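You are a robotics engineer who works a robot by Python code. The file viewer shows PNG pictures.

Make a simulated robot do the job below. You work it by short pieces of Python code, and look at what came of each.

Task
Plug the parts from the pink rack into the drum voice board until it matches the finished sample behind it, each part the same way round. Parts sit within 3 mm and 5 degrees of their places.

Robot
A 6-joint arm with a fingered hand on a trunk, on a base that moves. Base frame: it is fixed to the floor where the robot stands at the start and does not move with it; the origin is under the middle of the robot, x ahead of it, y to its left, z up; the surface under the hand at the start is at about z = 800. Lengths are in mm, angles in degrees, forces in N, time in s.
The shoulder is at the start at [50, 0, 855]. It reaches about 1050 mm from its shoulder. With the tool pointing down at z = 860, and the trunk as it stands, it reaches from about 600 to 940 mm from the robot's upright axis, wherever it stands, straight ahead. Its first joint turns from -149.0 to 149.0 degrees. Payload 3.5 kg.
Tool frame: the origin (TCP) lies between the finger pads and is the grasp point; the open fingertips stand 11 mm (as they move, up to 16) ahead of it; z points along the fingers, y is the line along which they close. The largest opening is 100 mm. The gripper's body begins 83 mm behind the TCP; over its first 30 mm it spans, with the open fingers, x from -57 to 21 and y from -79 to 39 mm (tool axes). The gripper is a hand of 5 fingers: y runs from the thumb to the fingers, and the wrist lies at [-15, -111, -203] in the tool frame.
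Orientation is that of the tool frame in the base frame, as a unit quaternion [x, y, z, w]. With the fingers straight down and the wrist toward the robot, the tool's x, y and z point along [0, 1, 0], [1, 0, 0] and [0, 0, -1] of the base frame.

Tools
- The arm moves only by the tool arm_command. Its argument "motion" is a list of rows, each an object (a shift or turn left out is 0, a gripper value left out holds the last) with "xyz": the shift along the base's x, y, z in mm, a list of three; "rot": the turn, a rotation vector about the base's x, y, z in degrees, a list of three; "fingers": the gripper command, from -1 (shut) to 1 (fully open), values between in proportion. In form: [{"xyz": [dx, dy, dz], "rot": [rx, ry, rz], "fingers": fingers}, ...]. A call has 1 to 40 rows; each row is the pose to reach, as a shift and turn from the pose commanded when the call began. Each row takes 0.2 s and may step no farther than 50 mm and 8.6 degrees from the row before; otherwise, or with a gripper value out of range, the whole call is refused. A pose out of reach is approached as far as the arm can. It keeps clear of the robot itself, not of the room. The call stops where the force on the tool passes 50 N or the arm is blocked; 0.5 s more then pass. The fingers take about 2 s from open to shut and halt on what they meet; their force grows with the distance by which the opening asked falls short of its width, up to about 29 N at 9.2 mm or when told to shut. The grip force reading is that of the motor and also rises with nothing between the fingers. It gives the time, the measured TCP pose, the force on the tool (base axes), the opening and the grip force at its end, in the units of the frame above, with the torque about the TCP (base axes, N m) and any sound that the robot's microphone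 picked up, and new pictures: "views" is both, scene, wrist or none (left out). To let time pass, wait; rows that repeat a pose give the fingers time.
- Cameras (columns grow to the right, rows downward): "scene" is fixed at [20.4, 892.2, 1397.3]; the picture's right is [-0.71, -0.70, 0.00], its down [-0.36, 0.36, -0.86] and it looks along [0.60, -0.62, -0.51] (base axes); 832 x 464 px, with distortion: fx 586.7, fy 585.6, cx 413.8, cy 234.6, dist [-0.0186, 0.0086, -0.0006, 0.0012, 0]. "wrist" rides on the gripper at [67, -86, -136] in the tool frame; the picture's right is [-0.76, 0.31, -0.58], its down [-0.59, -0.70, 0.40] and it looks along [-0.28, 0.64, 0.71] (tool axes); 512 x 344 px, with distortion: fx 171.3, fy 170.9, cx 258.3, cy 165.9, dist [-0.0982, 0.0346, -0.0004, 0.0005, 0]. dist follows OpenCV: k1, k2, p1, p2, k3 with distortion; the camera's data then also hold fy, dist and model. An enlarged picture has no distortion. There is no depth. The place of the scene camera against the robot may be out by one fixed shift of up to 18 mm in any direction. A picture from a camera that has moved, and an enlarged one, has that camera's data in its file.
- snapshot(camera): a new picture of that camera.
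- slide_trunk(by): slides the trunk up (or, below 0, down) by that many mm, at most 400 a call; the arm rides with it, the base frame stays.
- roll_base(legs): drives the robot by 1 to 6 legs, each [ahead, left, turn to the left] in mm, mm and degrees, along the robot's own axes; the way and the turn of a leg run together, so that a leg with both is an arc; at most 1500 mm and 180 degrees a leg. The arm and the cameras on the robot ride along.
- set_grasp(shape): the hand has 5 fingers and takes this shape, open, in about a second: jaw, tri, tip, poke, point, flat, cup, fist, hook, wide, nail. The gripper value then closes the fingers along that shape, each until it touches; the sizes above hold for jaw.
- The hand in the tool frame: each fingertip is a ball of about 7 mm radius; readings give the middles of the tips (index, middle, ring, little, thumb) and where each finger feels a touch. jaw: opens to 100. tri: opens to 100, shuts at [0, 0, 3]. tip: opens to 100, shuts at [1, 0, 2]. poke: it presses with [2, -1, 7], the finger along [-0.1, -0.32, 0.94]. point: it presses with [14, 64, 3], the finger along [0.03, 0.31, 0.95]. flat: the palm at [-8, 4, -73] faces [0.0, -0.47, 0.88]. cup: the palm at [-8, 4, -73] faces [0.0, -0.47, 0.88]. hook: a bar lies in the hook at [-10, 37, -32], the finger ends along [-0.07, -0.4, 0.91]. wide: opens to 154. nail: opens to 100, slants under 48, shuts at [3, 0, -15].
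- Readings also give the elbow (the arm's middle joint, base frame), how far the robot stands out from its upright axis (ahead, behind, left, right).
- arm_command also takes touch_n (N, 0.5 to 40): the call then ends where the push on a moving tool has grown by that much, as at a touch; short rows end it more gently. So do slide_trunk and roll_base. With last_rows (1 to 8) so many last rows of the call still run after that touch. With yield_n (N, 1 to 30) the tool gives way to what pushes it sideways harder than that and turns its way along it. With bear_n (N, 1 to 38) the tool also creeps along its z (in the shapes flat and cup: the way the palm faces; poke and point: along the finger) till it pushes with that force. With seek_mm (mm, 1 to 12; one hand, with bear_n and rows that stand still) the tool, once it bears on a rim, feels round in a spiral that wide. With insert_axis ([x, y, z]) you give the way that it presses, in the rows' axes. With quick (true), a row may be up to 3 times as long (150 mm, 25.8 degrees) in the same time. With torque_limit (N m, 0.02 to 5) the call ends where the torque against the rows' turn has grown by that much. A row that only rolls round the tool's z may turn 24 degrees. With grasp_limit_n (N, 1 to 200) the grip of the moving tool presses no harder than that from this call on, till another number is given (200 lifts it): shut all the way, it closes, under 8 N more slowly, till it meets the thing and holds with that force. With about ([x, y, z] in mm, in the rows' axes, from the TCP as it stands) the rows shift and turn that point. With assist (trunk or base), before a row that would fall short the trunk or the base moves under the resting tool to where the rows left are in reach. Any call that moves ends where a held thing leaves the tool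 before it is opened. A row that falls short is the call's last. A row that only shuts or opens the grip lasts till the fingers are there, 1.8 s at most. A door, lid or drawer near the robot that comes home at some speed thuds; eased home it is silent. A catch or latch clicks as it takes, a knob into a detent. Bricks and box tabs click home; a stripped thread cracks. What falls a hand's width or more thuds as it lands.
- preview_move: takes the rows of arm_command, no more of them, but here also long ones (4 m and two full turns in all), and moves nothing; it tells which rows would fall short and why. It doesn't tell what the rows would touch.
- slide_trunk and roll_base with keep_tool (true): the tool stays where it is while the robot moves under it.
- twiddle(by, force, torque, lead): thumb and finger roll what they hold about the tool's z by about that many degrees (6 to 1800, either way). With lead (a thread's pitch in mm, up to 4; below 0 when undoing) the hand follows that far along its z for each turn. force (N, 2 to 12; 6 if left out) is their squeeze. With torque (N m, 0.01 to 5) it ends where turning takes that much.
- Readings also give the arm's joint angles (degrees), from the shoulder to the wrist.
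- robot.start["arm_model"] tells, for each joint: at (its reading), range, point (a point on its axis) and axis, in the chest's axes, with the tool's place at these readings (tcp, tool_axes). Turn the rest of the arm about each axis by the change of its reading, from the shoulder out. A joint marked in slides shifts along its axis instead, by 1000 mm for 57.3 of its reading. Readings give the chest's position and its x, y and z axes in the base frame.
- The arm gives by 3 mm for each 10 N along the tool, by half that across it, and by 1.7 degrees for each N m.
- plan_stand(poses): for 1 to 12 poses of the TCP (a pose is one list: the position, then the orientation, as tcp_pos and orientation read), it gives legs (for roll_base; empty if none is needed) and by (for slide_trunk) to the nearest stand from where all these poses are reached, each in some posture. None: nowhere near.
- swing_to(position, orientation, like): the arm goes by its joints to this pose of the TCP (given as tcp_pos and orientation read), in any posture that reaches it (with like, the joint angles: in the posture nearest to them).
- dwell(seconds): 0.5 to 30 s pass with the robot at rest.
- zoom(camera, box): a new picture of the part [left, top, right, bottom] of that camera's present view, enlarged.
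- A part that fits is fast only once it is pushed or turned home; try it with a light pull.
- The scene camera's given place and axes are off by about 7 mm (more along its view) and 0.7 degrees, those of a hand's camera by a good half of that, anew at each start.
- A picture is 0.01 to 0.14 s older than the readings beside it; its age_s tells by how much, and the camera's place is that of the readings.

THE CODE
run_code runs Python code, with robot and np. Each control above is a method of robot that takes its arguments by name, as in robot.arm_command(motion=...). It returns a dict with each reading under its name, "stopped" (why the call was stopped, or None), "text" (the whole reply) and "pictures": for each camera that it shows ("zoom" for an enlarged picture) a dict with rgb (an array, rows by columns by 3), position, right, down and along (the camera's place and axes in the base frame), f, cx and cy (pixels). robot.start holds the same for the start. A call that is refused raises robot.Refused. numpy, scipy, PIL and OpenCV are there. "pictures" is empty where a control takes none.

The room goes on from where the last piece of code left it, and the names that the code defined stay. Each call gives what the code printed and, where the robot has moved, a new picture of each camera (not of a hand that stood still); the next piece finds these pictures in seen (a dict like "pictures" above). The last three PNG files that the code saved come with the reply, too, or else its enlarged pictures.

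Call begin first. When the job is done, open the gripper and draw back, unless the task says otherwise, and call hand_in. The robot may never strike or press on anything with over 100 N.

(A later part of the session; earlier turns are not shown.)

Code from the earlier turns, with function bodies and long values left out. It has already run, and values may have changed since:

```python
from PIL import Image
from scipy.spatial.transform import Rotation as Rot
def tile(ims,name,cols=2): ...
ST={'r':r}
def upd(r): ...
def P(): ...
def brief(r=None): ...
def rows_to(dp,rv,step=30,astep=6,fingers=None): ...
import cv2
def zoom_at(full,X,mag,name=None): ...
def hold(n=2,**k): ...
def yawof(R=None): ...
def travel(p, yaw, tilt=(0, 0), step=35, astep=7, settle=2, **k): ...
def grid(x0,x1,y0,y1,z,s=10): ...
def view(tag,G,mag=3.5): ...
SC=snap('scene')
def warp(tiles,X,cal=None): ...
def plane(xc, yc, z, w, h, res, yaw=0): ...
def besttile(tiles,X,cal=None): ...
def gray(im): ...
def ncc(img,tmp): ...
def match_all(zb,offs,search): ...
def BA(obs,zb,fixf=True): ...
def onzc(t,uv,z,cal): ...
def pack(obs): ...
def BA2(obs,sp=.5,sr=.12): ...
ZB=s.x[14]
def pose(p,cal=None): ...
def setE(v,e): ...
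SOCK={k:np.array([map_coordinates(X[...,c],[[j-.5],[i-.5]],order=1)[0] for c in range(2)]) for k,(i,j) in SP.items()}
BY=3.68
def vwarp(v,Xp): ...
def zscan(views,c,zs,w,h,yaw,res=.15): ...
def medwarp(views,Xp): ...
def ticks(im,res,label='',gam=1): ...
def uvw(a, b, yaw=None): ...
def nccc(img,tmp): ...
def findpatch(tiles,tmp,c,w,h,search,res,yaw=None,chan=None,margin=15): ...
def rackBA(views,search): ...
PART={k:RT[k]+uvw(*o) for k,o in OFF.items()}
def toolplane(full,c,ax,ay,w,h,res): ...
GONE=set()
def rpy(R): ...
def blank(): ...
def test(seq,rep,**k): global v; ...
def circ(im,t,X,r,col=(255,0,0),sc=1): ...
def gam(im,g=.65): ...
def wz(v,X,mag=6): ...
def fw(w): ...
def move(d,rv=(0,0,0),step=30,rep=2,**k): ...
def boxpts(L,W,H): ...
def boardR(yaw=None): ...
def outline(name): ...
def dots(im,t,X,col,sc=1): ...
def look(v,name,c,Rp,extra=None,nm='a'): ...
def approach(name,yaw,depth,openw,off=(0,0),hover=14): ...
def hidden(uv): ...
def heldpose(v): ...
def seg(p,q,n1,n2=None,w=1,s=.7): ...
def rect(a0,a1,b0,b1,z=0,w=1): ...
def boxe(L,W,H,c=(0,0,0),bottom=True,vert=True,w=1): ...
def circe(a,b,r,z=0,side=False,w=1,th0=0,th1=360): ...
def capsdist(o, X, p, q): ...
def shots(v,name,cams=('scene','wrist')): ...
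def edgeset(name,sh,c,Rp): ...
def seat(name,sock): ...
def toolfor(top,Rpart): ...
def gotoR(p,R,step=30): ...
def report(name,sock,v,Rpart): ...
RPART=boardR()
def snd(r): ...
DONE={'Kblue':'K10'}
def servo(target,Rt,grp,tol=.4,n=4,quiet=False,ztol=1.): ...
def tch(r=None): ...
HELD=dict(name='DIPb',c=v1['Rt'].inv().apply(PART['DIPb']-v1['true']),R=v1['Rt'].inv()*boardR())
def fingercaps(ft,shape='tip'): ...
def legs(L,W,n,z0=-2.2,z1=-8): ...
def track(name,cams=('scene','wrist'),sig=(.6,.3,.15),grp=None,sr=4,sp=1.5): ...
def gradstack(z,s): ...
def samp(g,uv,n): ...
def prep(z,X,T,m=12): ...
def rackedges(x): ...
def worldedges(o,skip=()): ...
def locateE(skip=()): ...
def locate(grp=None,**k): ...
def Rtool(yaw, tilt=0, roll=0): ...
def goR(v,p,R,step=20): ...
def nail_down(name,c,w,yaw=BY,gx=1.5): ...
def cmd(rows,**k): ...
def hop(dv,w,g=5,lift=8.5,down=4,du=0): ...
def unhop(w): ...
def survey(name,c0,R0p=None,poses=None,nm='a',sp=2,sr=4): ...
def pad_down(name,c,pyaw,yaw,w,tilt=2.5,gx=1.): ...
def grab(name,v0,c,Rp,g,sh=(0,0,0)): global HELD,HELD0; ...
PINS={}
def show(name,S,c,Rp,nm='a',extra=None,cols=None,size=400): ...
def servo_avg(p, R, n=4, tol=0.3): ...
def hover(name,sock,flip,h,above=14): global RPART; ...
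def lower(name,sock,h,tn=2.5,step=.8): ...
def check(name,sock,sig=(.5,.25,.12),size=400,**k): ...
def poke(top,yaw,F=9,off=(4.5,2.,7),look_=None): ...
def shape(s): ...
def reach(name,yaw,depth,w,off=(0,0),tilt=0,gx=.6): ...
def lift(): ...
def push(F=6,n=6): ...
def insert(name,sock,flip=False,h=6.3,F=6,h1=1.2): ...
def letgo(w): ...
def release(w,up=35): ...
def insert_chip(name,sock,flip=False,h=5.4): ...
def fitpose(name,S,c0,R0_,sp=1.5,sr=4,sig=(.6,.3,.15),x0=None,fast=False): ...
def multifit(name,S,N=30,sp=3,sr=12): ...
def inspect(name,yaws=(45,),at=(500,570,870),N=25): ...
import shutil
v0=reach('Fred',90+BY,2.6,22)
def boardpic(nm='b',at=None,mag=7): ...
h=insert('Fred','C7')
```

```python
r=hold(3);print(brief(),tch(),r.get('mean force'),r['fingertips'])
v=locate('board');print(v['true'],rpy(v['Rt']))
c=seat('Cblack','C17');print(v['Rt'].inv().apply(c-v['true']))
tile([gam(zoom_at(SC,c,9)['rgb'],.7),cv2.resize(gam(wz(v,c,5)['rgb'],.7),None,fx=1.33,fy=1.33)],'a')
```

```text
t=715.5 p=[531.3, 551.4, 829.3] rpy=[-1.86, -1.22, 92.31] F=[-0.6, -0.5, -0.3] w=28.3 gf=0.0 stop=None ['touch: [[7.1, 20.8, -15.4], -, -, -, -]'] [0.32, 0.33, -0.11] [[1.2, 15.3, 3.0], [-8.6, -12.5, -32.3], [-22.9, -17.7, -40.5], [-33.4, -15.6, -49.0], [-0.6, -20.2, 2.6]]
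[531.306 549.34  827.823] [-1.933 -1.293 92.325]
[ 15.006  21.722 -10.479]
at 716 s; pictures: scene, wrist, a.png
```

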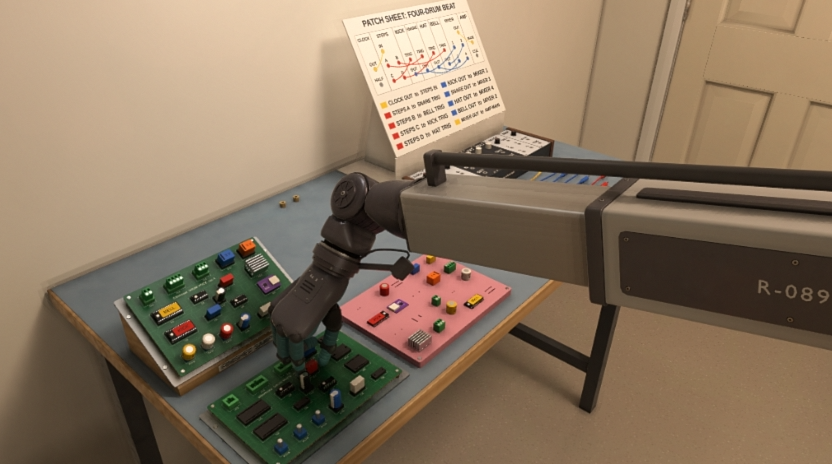

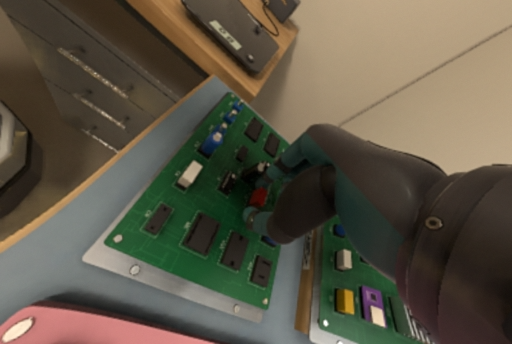

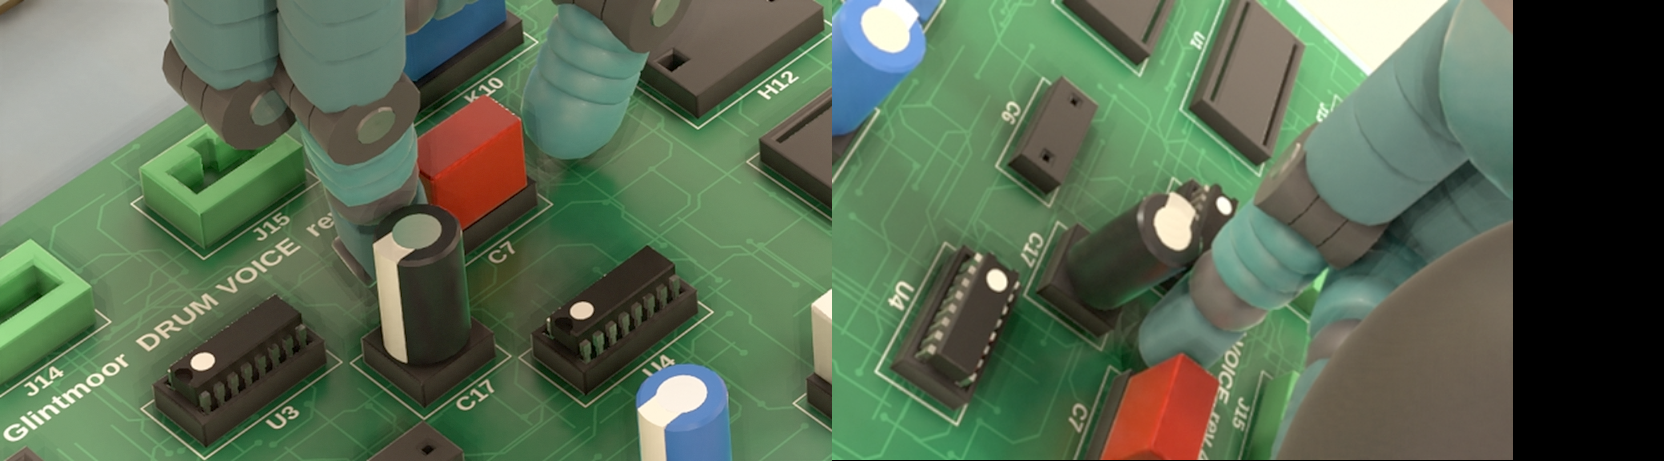

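```python
r=move(uvw(0,2.2),step=.7,touch_n=4);print(brief()[:130],tch(),r['fingertips'][0])
r=move([0,0,16],step=2,rep=0,touch_n=4);print(brief()[:130],tch());assert not r['stopped']
move([0,0,28],rep=0);DONE['Fred']='C7'
travel((500,300,880),BY);boardpic();shape('nail');cmd([{'fingers':fw(25)}]);hold(2)
PART['BELL']=PART['BELL']+uvw(-.5,0)
v0=nail_down('BELL',PART['BELL'],25)
look(v0,'BELL',PART['BELL'],boardR());
```

```text
t=716.9 p=[533.8, 549.4, 827.5] rpy=[-1.86, -1.22, 92.31] F=[-0.5, 0.3, -0.3] w=25.4 gf=0.0 stop=None [] [0.1, 19.9, 4.0]
t=718.9 p=[533.2, 552.2, 843.8] rpy=[-1.86, -1.22, 92.31] F=[0.0, 0.1, 0.5] w=25.4 gf=0.1 stop=None []
servo 3 err [ 0.62 -0.76  0.58] [ 0.18 -0.14 -0.43] n 7 0.06
t=733.9 p=[481.7, 264.4, 807.6] rpy=[-0.2, -0.97, 4.3] F=[1.0, 0.1, 0.8] w=24.4 gf=0.1 stop=stopped in row 12: ['touch: [[5.4, 19.4, -5.2], -, -, -, -]']
t=734.6 p=[480.8, 263.6, 805.1] rpy=[-0.2, -1.13, 4.3] F=[1.2, -0.2, 3.0] w=24.7 gf=0.0 stop=None ['touch: [[7.1, 18.6, -6.4], -, -, -, -]']
[ 0.032 -0.55   1.227] [-0.13  -1.081  4.159] 6
at 735 s; pictures: scene, wrist, b.png, a.png
```

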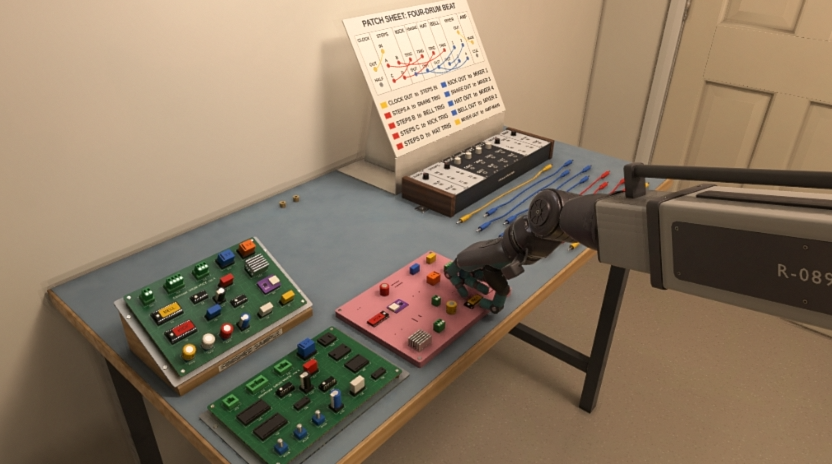

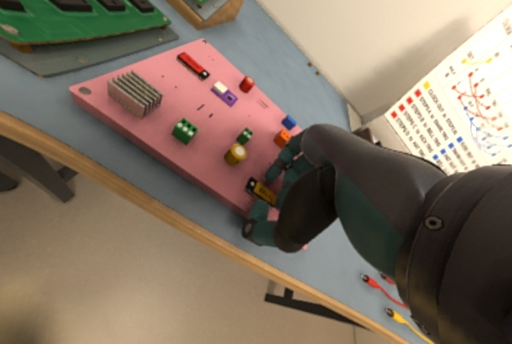

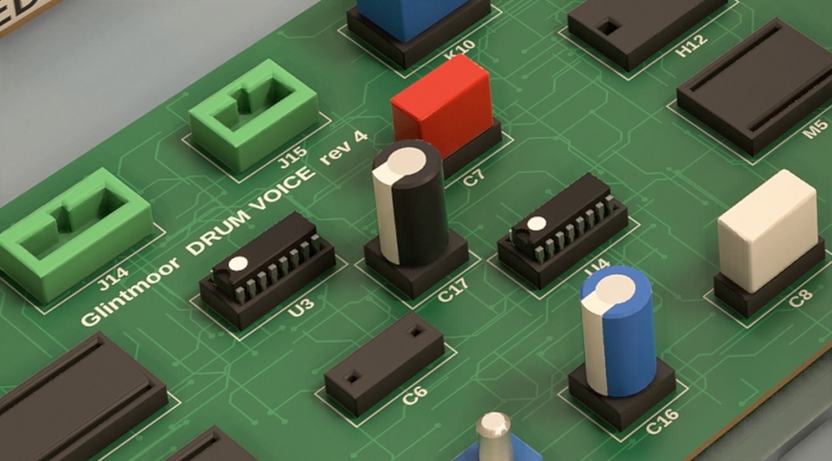

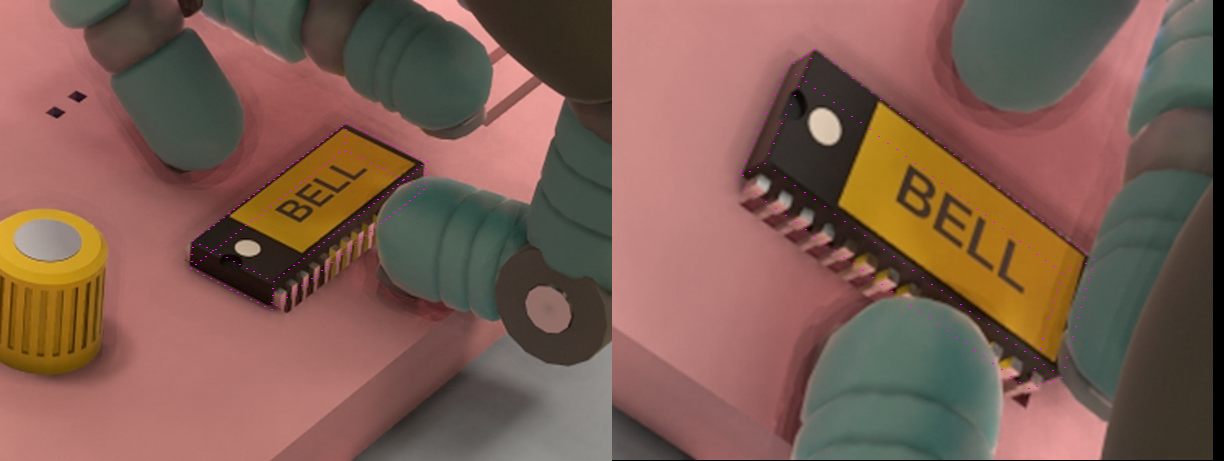

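```python
r=hop(6,25,du=5,lift=10.5,down=6)
v=locate(None);look(v,'BELL',PART['BELL']+uvw(5,6)+[0,0,3.3],boardR(),nm='b');
```

```text
t=736.3 p=[480.1, 264.1, 805.9] rpy=[-0.2, -0.97, 4.3] F=[-2.1, -3.1, 3.8] w=9.4 gf=5.3 stop=None ['touch: [[2.6, 9.2, -10.4], -, -, -, [-0.5, -7.1, -8.8]]']
t=738.2 p=[487.0, 258.4, 814.5] rpy=[-0.28, -1.04, 4.14] F=[0.2, 0.8, -0.1] w=0.2 gf=0.1 stop=stopped in row 8: the held thin []
at 738 s; pictures: scene, wrist, b.png
```

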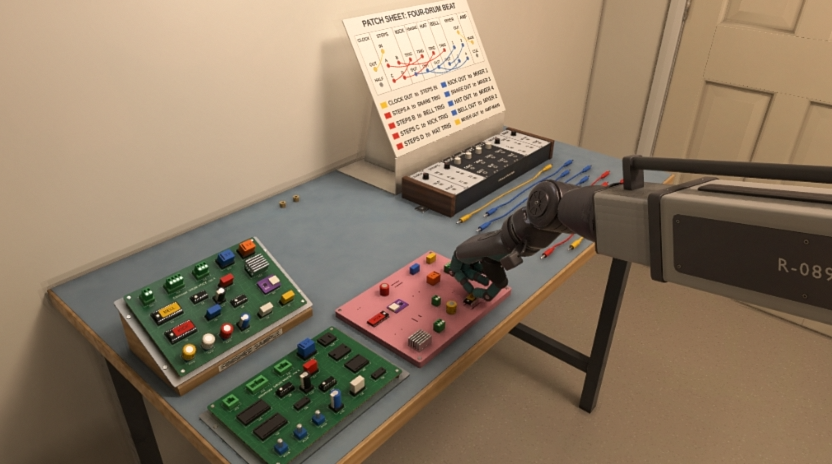

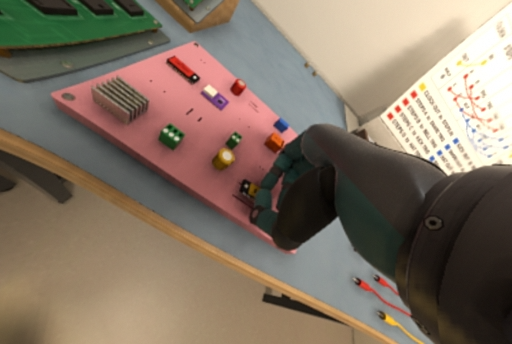

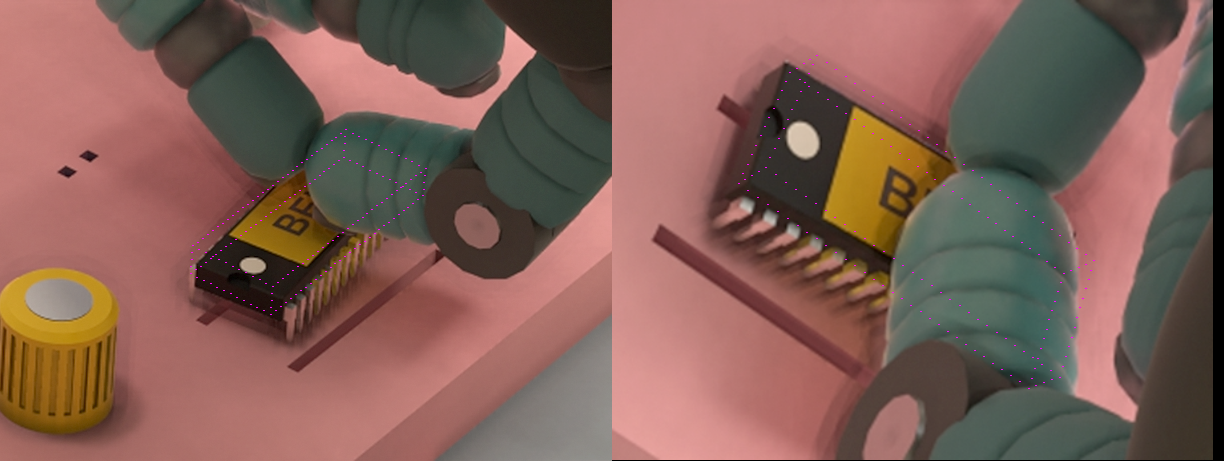

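```python
print(r['stopped'])
move([0,0,12],step=4,rep=0);move([0,0,30],rep=0);shape('tip');cmd([{'fingers':fw(14)}]);GONE.add('BELL')
c,Rp=survey('BELL',PART['BELL']+uvw(3.5,5.3)+[0,0,3.3],R0p=boardR(BY+3),poses=[((40,-45),BY),((50,10),55)])
```

```text
stopped in row 8: the held thing left the tool; the commanded pose is now the measured one
BELL stands at [485.556 260.659 819.497] [3.284 5.88  3.178] [-0.932  0.308  7.058]
at 756 s; pictures: scene, wrist, a.png
```

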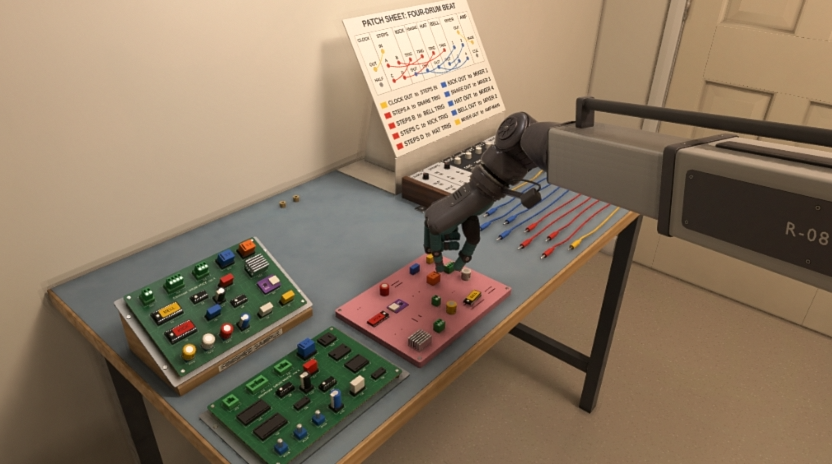

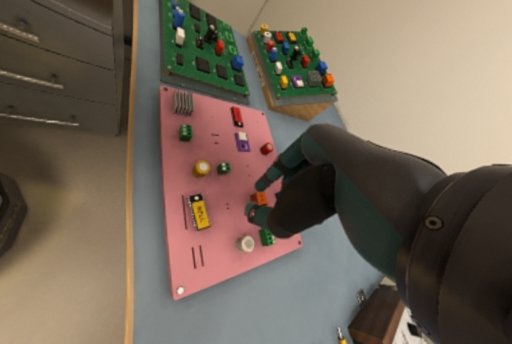

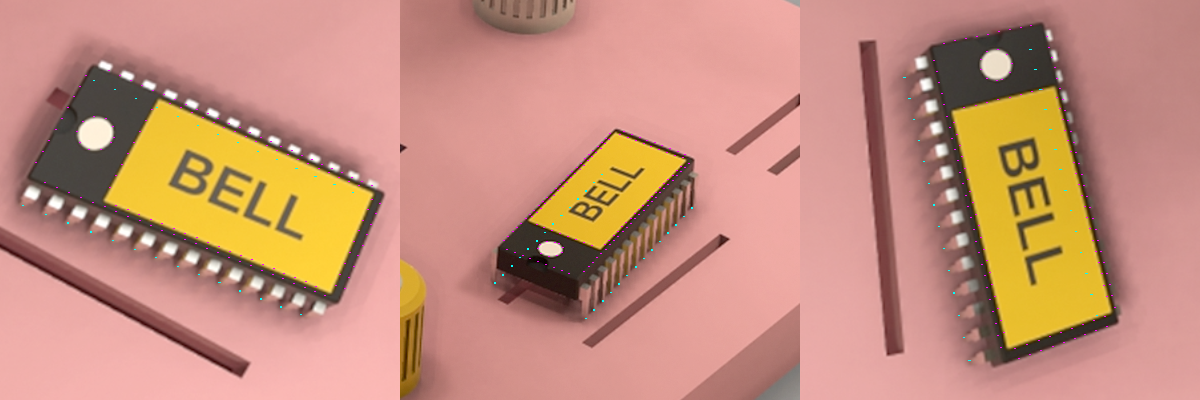

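```python
py=7.;cD=c.copy();RD=boardR(BY+py)
v0=pad_down('BELL',cD,py,90+BY,41,tilt=0,gx=.3)
r=move([0,0,-.9]);v0=locate(None);e=v0['Rt'].inv().apply(cD-v0['true']);print(e,tch(),r['fingertips'][0],r['fingertips'][4])
assert abs(e[0]-.3)<1.3 and e[2]<5.8
grab('BELL',v0,cD,RD,2.5)
ims=[]
for act in [lambda:move([0,0,3],step=1,rep=3),lambda:upd(robot.dwell(seconds=3))]:
    act();v,S=track('BELL',sr=6,sp=2);ims+=show('BELL',S,HELD['c'],HELD['R'],None,size=400)
tile(ims,'a',4)
```

```text
servo 2 err [-0.42 -0.07  0.02] [ 0.01 -0.01 -0.12] n 872 0
t=771.3 p=[486.2, 263.8, 824.1] rpy=[0.01, 0.11, 100.78] F=[-0.1, 0.2, 1.2] w=38.1 gf=0.1 stop=stopped in row 10: the force o ['touch: [-, -, -, -, [4.1, -30.2, 11.6]]']
[0.473 0.004 0.842] [ -0.006   0.073 100.79 ] 859
[ 1.07  -0.825  4.614] ['touch: [-, -, -, -, [3.6, -32.4, 11.4]]'] [0.0, 27.2, 3.9] [0.1, -28.9, 3.3]
t=774.2 p=[487.6, 265.6, 823.6] rpy=[0.02, 0.23, 100.78] F=[0.2, -1.3, 1.6] w=30.1 gf=2.3 stop=None ['touch: [[0.4, 14.8, 3.7], -, -, -, [1.7, -25.3, 8.2]]'] [0.3, 20.1, 4.3] [-0.4, -27.9, 3.0]
c [ 0.94 -3.36  4.93] r [-0.3  1.5  0. ] -617 w 30.0 2.0 [0.3, 20.1, 4.3] [-0.2, -26.9, 3.8] ['touch: [[-0.1, 14.8, 5.1], -, -, -, [-0.1, -20.7, 5.1]]']
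c [ 0.94 -3.25  4.92] r [ 0.3  1.4 -0.2] -602 w 30.0 2.5 [0.3, 20.1, 4.3] [-0.2, -26.9, 3.8] ['touch: [[-0.3, 14.6, 4.0], -, -, -, [0.7, -19.8, 5.3]]']
at 779 s; pictures: scene, wrist, a.png
```

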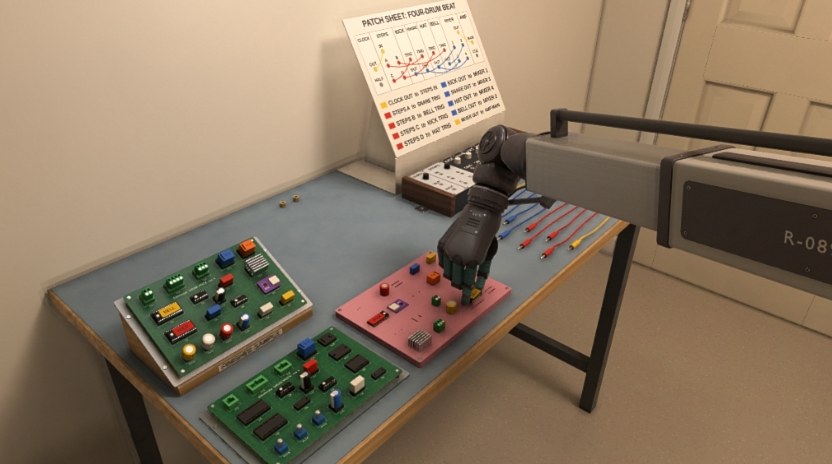

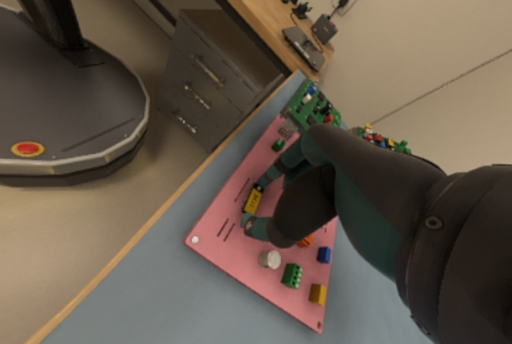

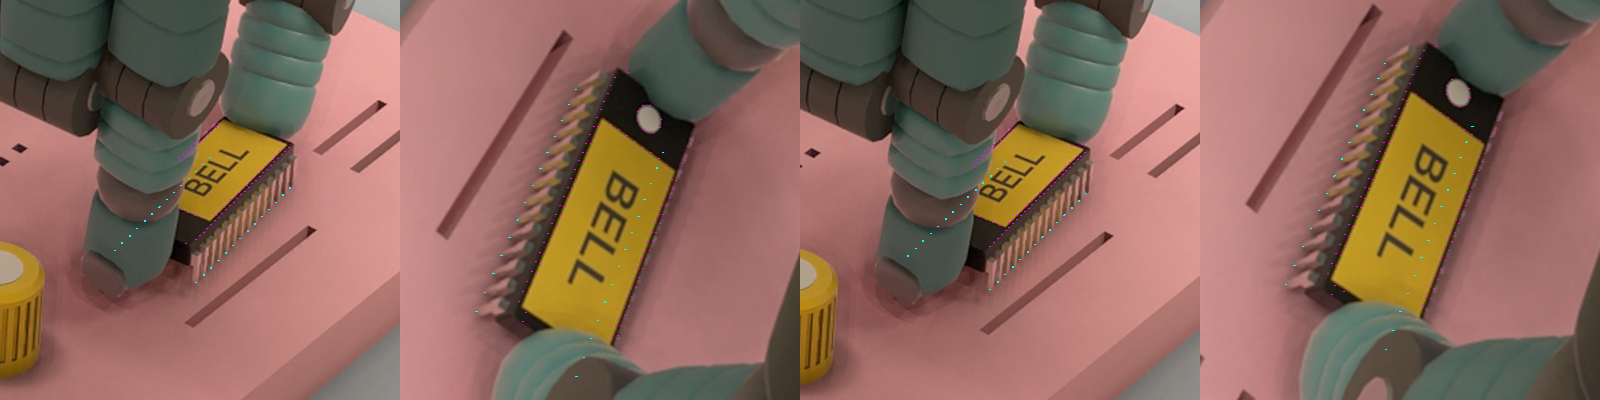

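```python
move([0,0,872-P()[2]],step=8,rep=0)
S=inspect('BELL',(80,35),at=(520,600,872),N=8);shutil.copy('a.png','b.png')
hh,hd=insert_chip('BELL','U1');print(hh,hd)
```

```text
2.6 ['touch: [[1.0, 14.3, 4.0], -, -, -, [-0.5, -22.4, 5.8]]']
2.8 ['touch: [[0.3, 13.6, 4.2], -, -, -, [-0.1, -20.8, 6.5]]']
best [-1939, -1929, -1924, -1922, -1914]
held c [ 1.   -3.59  5.73] (was [ 1.07 -0.83  4.61] ) r [-2.6  3.6  0.1] tool axes [-3.6  2.6 -0.1] -1670
servo 1 err [ 0.07  0.11 -0.27] aim err [ 0.04  0.06 -0.14] [-0.02 -0.23 -0.16] n 14
c [-0.04 -2.42  5.66] r [-3.6  5.6 -2.4] -37 w 0.1 2.0 [2.5, 3.6, 1.6] [0.7, -7.8, 3.5] []
top off [-1.07  0.94  5.7 ] pins off [-1.35  0.78] rot [-1.2  2.1 -2.3] F [0.4, -0.3, 0.4] w 0.1 None
Traceback (most recent call last):
  File "code72", line 4, in <module>
    hh,hd=insert_chip('BELL','U1');print(hh,hd)
          ~~~~~~~~~~~^^^^^^^^^^^^^
  File "code58", line 5, in insert_chip
    if np.linalg.norm(HELD['c']-c0)>.8: tile(ims,'a');raise RuntimeError('shifted')
                                                      ^^^^^^^^^^^^^^^^^^^^^^^^^^^^^
RuntimeError: shifted
at 796 s; pictures: scene, wrist, b.png, a.png
```

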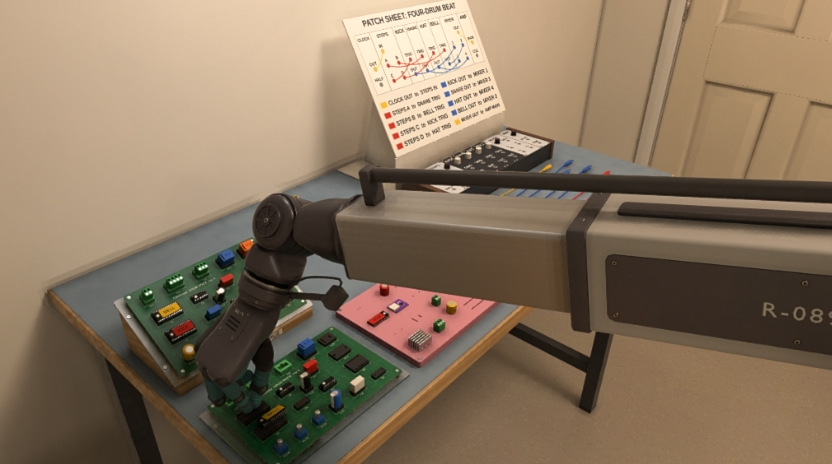

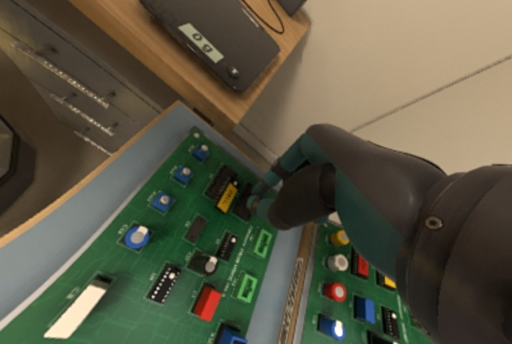

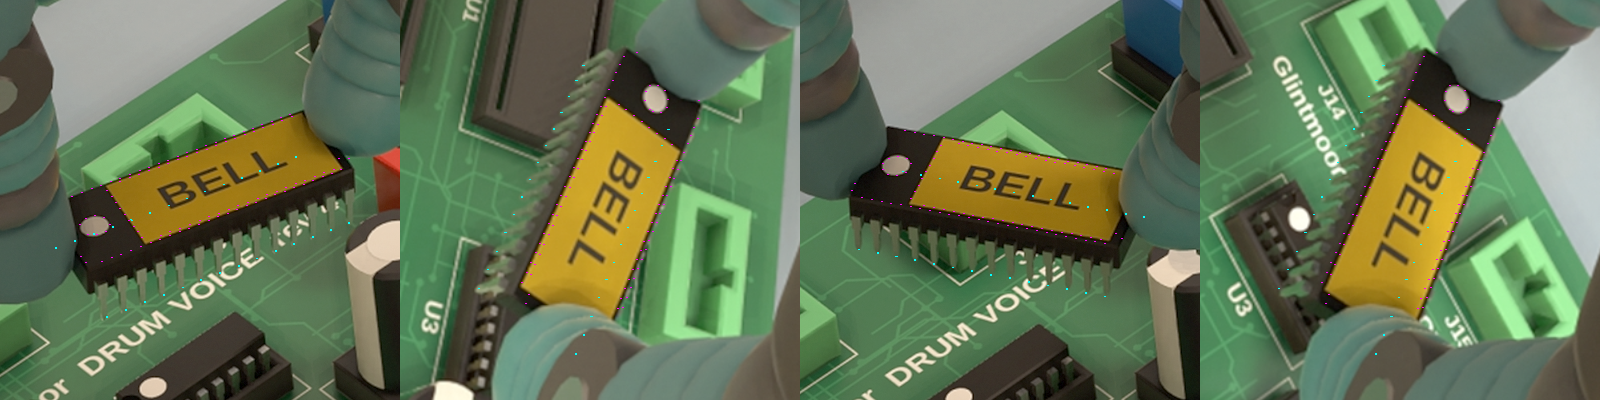

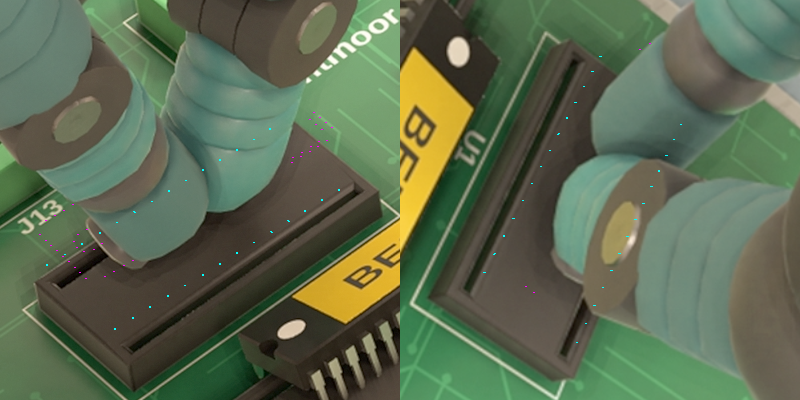

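```python
move([0,0,35],rep=0);cmd([{'fingers':fw(14)}],grasp_limit_n=5)
SS=[];I=dict(p=np.zeros(3),R=Rot.identity())
c0=np.r_[(SOCK['U1']+SOCK['U2'])/2,ZB+10]+uvw(4,-3)
for d,y in [((45,-55),BY),((55,15),60),((10,-80),-35)]:
    travel((c0[0]+d[0],c0[1]+d[1],868),y);hold(1);v=locate('board');SS.append(dict(z=wz(v,c0,5.5),**I))
travel((560,480,880),BY)
SS.append(dict(z=zoom_at(SC,c0,10),**I))
tile([gam(s['z']['rgb'],.7) if s['z']['cam']=='scene' else cv2.resize(gam(s['z']['rgb'],.7),None,fx=1.33,fy=1.33) for s in SS],'a')
```

```text
at 809 s; pictures: scene, wrist, a.png
```

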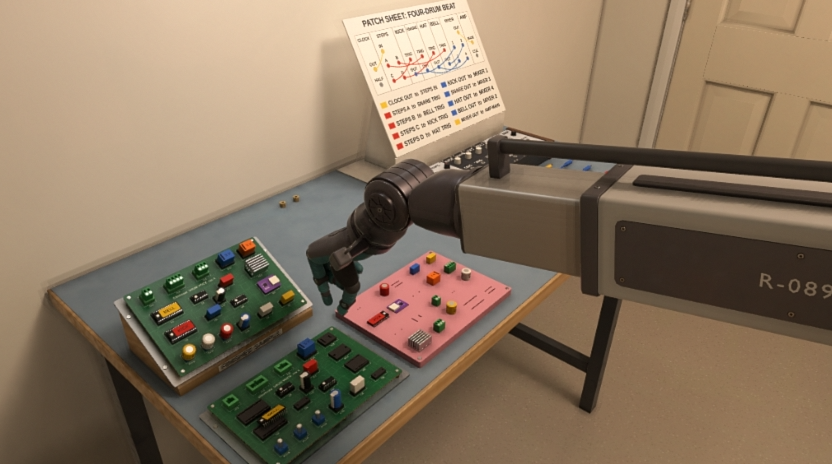

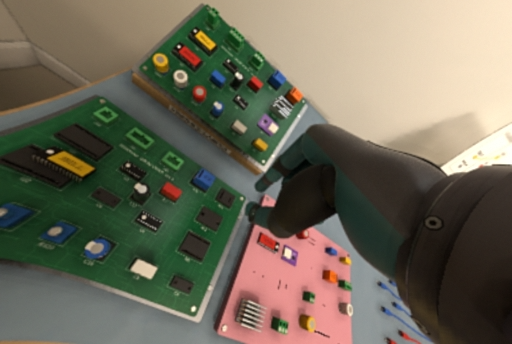

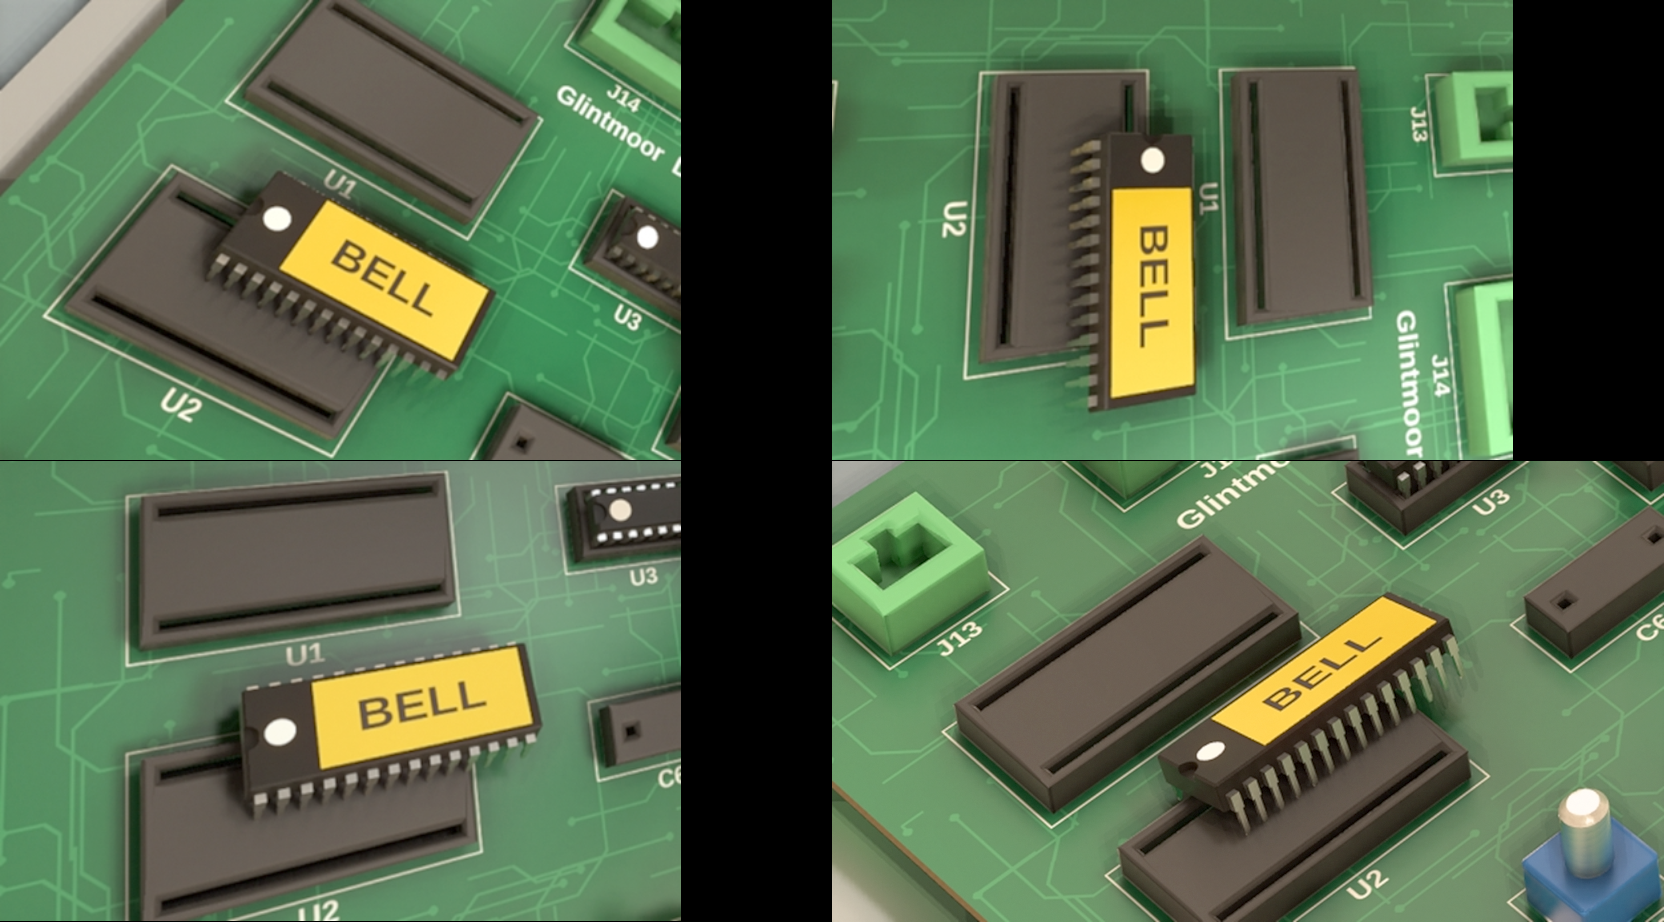

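```python
best=[]
for du in (7,9,11):
  for dv in (11,13):
    for yw in (0,4):
        best.append(fitpose('BELL',SS,np.r_[SOCK['U2'],ZB+10]+uvw(du,dv),boardR(BY+yw)*Rot.from_rotvec([-17,0,0],degrees=True),3,8,(.9,.4),None,True))
best.sort(key=lambda a:a[3]);c,Rp,x,fn=fitpose('BELL',SS,best[0][0],best[0][1],2,5,(.3,.15))
print(boardR().inv().apply(c-np.r_[SOCK['U2'],ZB]),(boardR().inv()*Rp).as_euler('xyz',degrees=True))
print(boardR().inv().apply(c+Rp.apply(PINS['BELL'][[0,13,14,27]])-np.r_[SOCK['U2'],ZB]))
show('BELL',SS,c,Rp);cB,RB=c.copy(),Rp
```

```text
[ 9.42   9.503 10.152] [-19.459   0.588   0.114]
[[-7.121 -0.442  5.233]
 [25.897 -0.376  4.894]
 [-7.203 13.984  0.136]
 [25.816 14.05  -0.203]]
at 809 s; pictures: a.png
```

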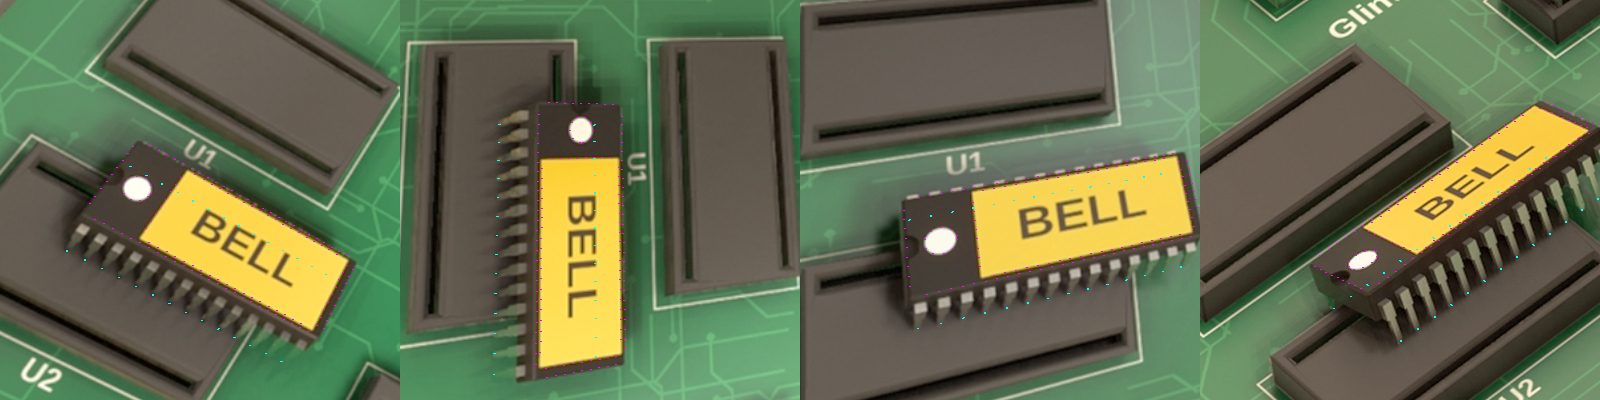

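```python
O2=np.r_[SOCK['U2'],ZB]
def bp(u,v,h): return O2+uvw(u,v)+[0,0,h]
cmd([{'fingers':fw(42)}]);hold(3);print(ST['r']['fingertips'][0],ST['r']['fingertips'][4])
R=Rtool(90+BY,-1);mid=np.array([0,-.7,3.6])
p=bp(8.6,8.3,11.9)-R.apply(mid)
travel((p[0],p[1],868),90+BY,settle=0);gotoR(p+[0,0,18],R);v=servo(p+[0,0,11],R,'board',tol=.4)
r=move([0,0,p[2]-v['true'][2]],step=1,touch_n=2.5);print(brief()[:130],tch())
v=locate('board');print(boardR().inv().apply(v['true']+v['Rt'].apply(mid)-O2))
i1=look(v,'BELL',cB,RB,nm=None)
if not r['stopped']:
    r=move(uvw(-10.3,0),step=.8,touch_n=3);print(brief()[:130],tch())
    r=move(uvw(2.2,0),step=1);v=locate('board');print(boardR().inv().apply(v['true']+v['Rt'].apply(mid)-O2))
    HELD=dict(name='BELL',c=v['Rt'].inv().apply(cB+uvw(-8.7,0)-v['true']),R=v['Rt'].inv()*RB);HELD0=dict(HELD)
    v,S=track('BELL',grp='board',sig=(1,.5,.2),sp=2,sr=5);c,Rp=heldpose(v)
    print(boardR().inv().apply(c-O2),(boardR().inv()*Rp).as_euler('xyz',degrees=True));i1+=show('BELL',S,HELD['c'],HELD['R'],None,size=460)
tile(i1,'a')
```

```text
[0.0, 28.2, 3.8] [0.2, -28.8, 2.5]
servo 3 err [-0.27  0.29  0.5 ] [ 0.26 -0.04 -0.13] n 14 0.013
t=830.5 p=[503.7, 633.0, 829.3] rpy=[0.09, -0.81, 93.78] F=[-0.4, -0.1, 0.7] w=34.8 gf=0.0 stop=None ['touch: [[-0.2, 27.8, 10.5], -, -, -, -]']
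[ 9.75   8.429 12.129]
t=834.0 p=[501.9, 645.7, 828.5] rpy=[0.09, -0.69, 93.9] F=[0.8, -1.0, -0.4] w=42.9 gf=0.1 stop=None []
[ 0.676  8.115 11.362]
c [-1.   -1.3   4.92] r [-0.4 -0.4  0.6] -1049 w 42.9 0.1 [0.3, 29.6, 2.9] [0.2, -28.8, 2.5] []
[ 1.252  9.115 10.032] [-19.851   0.423   0.792]
at 835 s; pictures: scene, wrist, a.png
```

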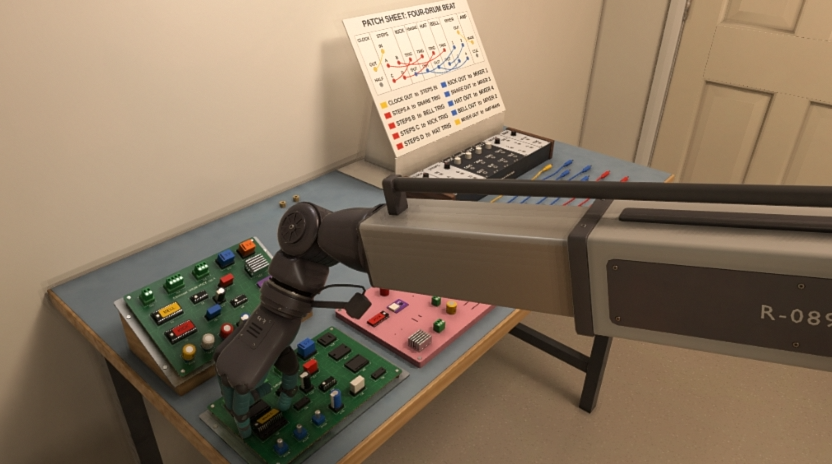

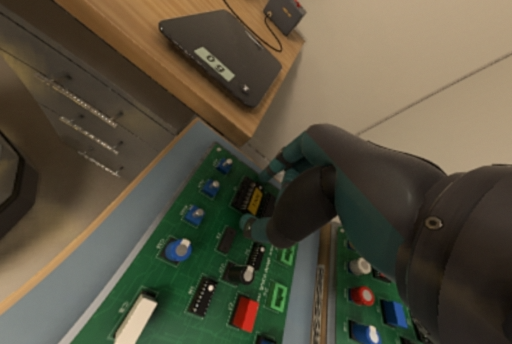

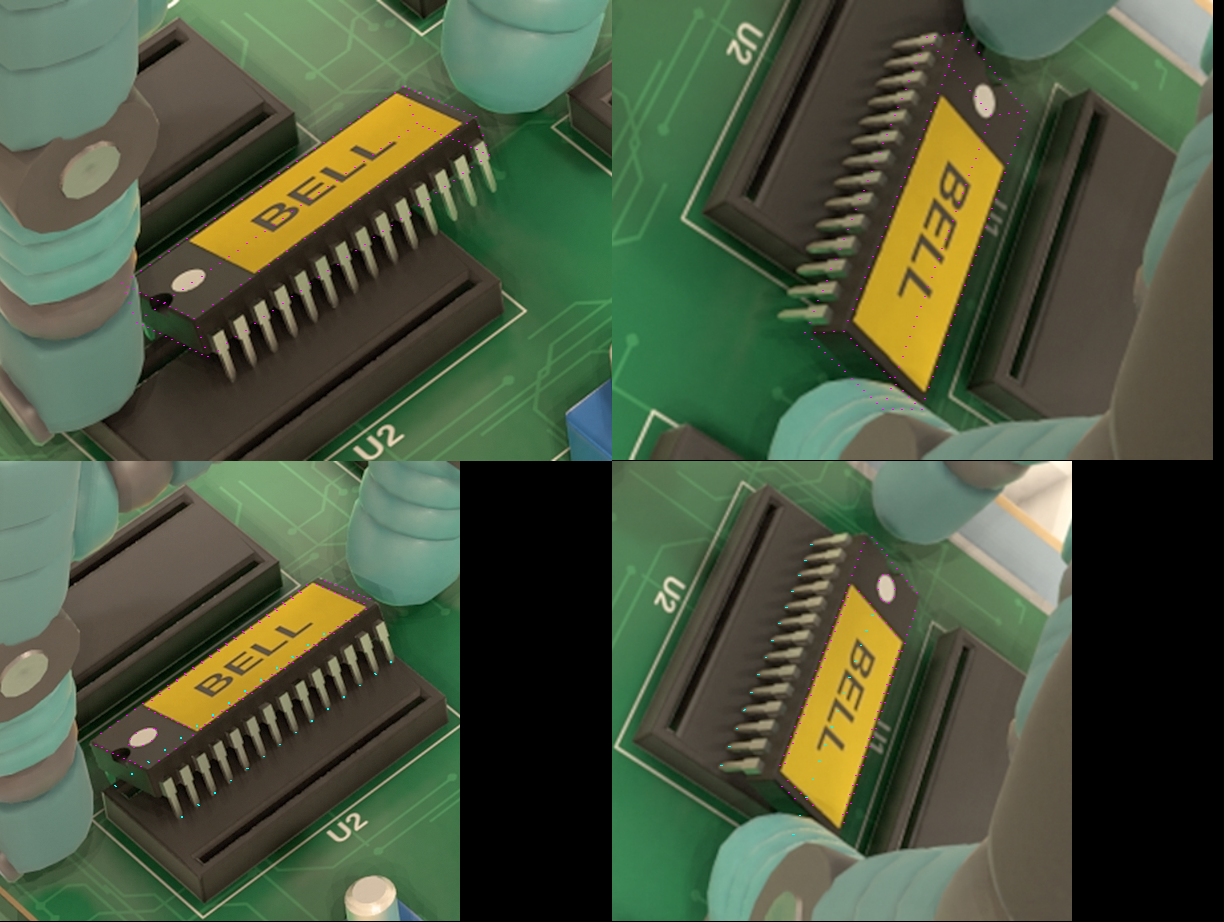

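```python
cB,RB=c.copy(),Rp
p=bp(.9,6.5,9.6)-R.apply(mid);d=p-v['true']
move(d*[1,1,0]+[0,0,.3],step=1);r=move([0,0,d[2]-.3],step=.6,touch_n=2.5);print(brief()[:130],tch())
v0=locate('board');print(boardR().inv().apply(v0['true']+v0['Rt'].apply(mid)-O2))
grab('BELL',v0,cB,RB,4)
ims=[]
for act in [lambda:move([0,0,6],step=1.2,rep=3),lambda:upd(robot.dwell(seconds=3))]:
    act();v,S=track('BELL',grp='board',sr=6,sp=2,sig=(1,.5,.2));ims+=show('BELL',S,HELD['c'],HELD['R'],None,size=400)
    for i in (0,4): print(HELD['R'].inv().apply(np.array(ST['r']['fingertips'][i])-HELD['c']).round(1),end=' ')
tile(ims,'a',4)
```

```text
t=837.4 p=[500.4, 641.3, 826.1] rpy=[0.09, -0.69, 93.9] F=[0.1, 0.4, -0.2] w=42.9 gf=0.1 stop=None []
[ 1.261  6.331 10.269]
t=839.5 p=[500.5, 641.3, 826.1] rpy=[0.09, -0.69, 93.9] F=[-0.2, -0.5, 0.9] w=34.8 gf=3.9 stop=None ['touch: [[-0.1, 19.2, 4.3], -, -, -, [0.2, -17.6, 3.1]]'] [0.1, 24.1, 3.9] [-0.4, -22.4, 3.2]
c [-2.77  0.76  3.7 ] r [-0.   0.   0.7] -913 w 34.8 3.3 [0.1, 24.1, 3.9] [-0.4, -22.4, 3.2] ['touch: [[-0.3, 19.7, 3.9], -, -, -, [-0.2, -17.2, 2.7]]']
[-23.4  -2.1  -1. ] [23.1 -2.9 -0.5] c [-2.76  0.85  3.73] r [0.  0.1 0.7] -919 w 34.6 4.0 [0.1, 24.1, 3.9] [-0.4, -22.4, 3.2] ['touch: [[0.3, 18.9, 3.8], -, -, -, [0.2, -16.8, 3.4]]']
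[-23.3  -2.2  -1. ] [23.2 -2.9 -0.5]
at 844 s; pictures: scene, wrist, a.png
```

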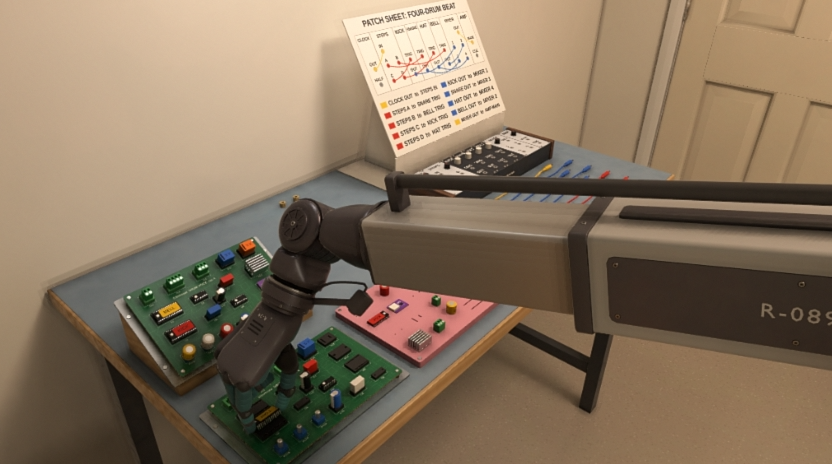

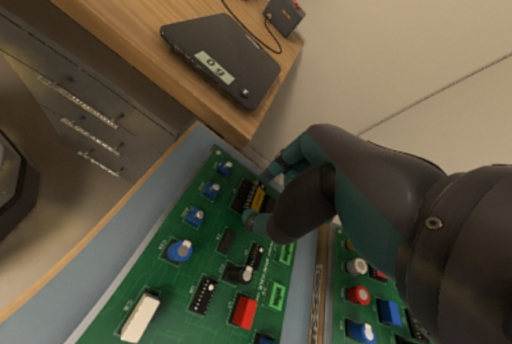

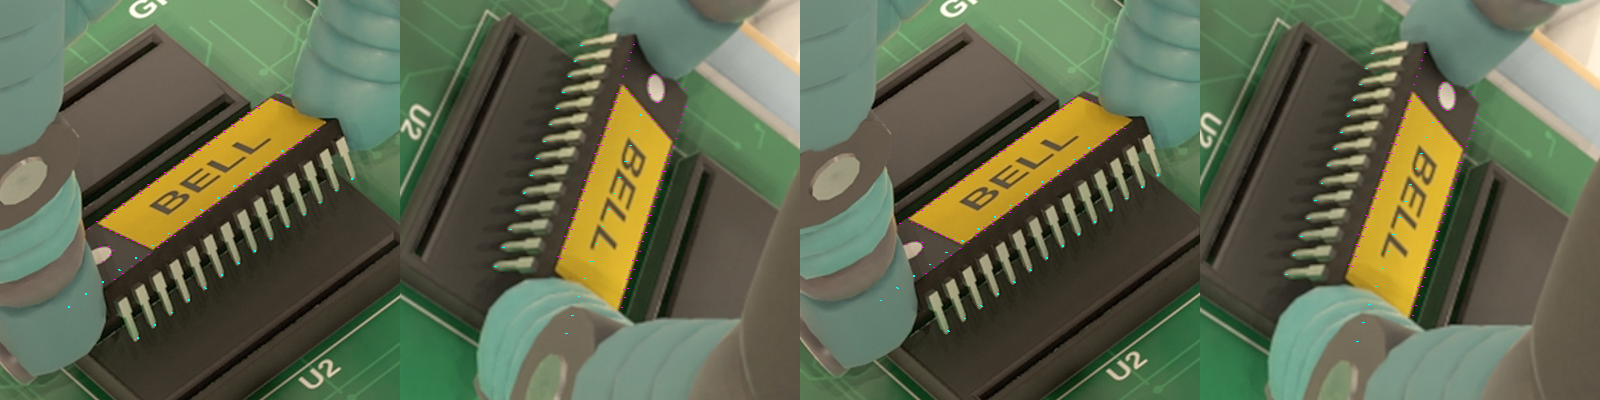

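```python
def hover_low(name,sock,flip,h,up=7):
    global RPART
    RPART=boardR(BY+(180 if flip else 0));p,R=toolfor(seat(name,sock)+[0,0,h],RPART)
    v=locate('board');rows=rows_to(p+[0,0,up]-v['true'],(R*v['Rt'].inv()).as_rotvec(degrees=True),5,3);cmd(rows+rows[-1:]*2)
    v=locate('board');goR(v,p+[0,0,1],R,step=3);return servo_avg(p,R)
move([0,0,7],step=2,rep=0)
v=hover_low('BELL','U1',False,5.4);ims=check('BELL','U1',sp=.6,sr=2);tile(ims,'a')
```

```text
servo 4 err [ 0.07 -0.23 -0.05] aim err [ 0.01 -0.05 -0.01] [ 0.02 -0.13 -0.12] n 13
c [-2.55  0.93  3.55] r [-0.7  0.1  0.1] -729 w 34.8 3.6 [0.1, 24.1, 3.9] [-0.2, -23.4, 2.9] ['touch: [[-0.4, 19.0, 4.5], -, -, -, [-0.2, -16.7, 2.6]]']
top off [-0.32 -0.33  5.54] pins off [-0.32 -0.44] rot [-0.8 -0.  -0.4] F [-0.3, 0.5, 0.3] w 34.8 None
at 853 s; pictures: scene, wrist, a.png
```

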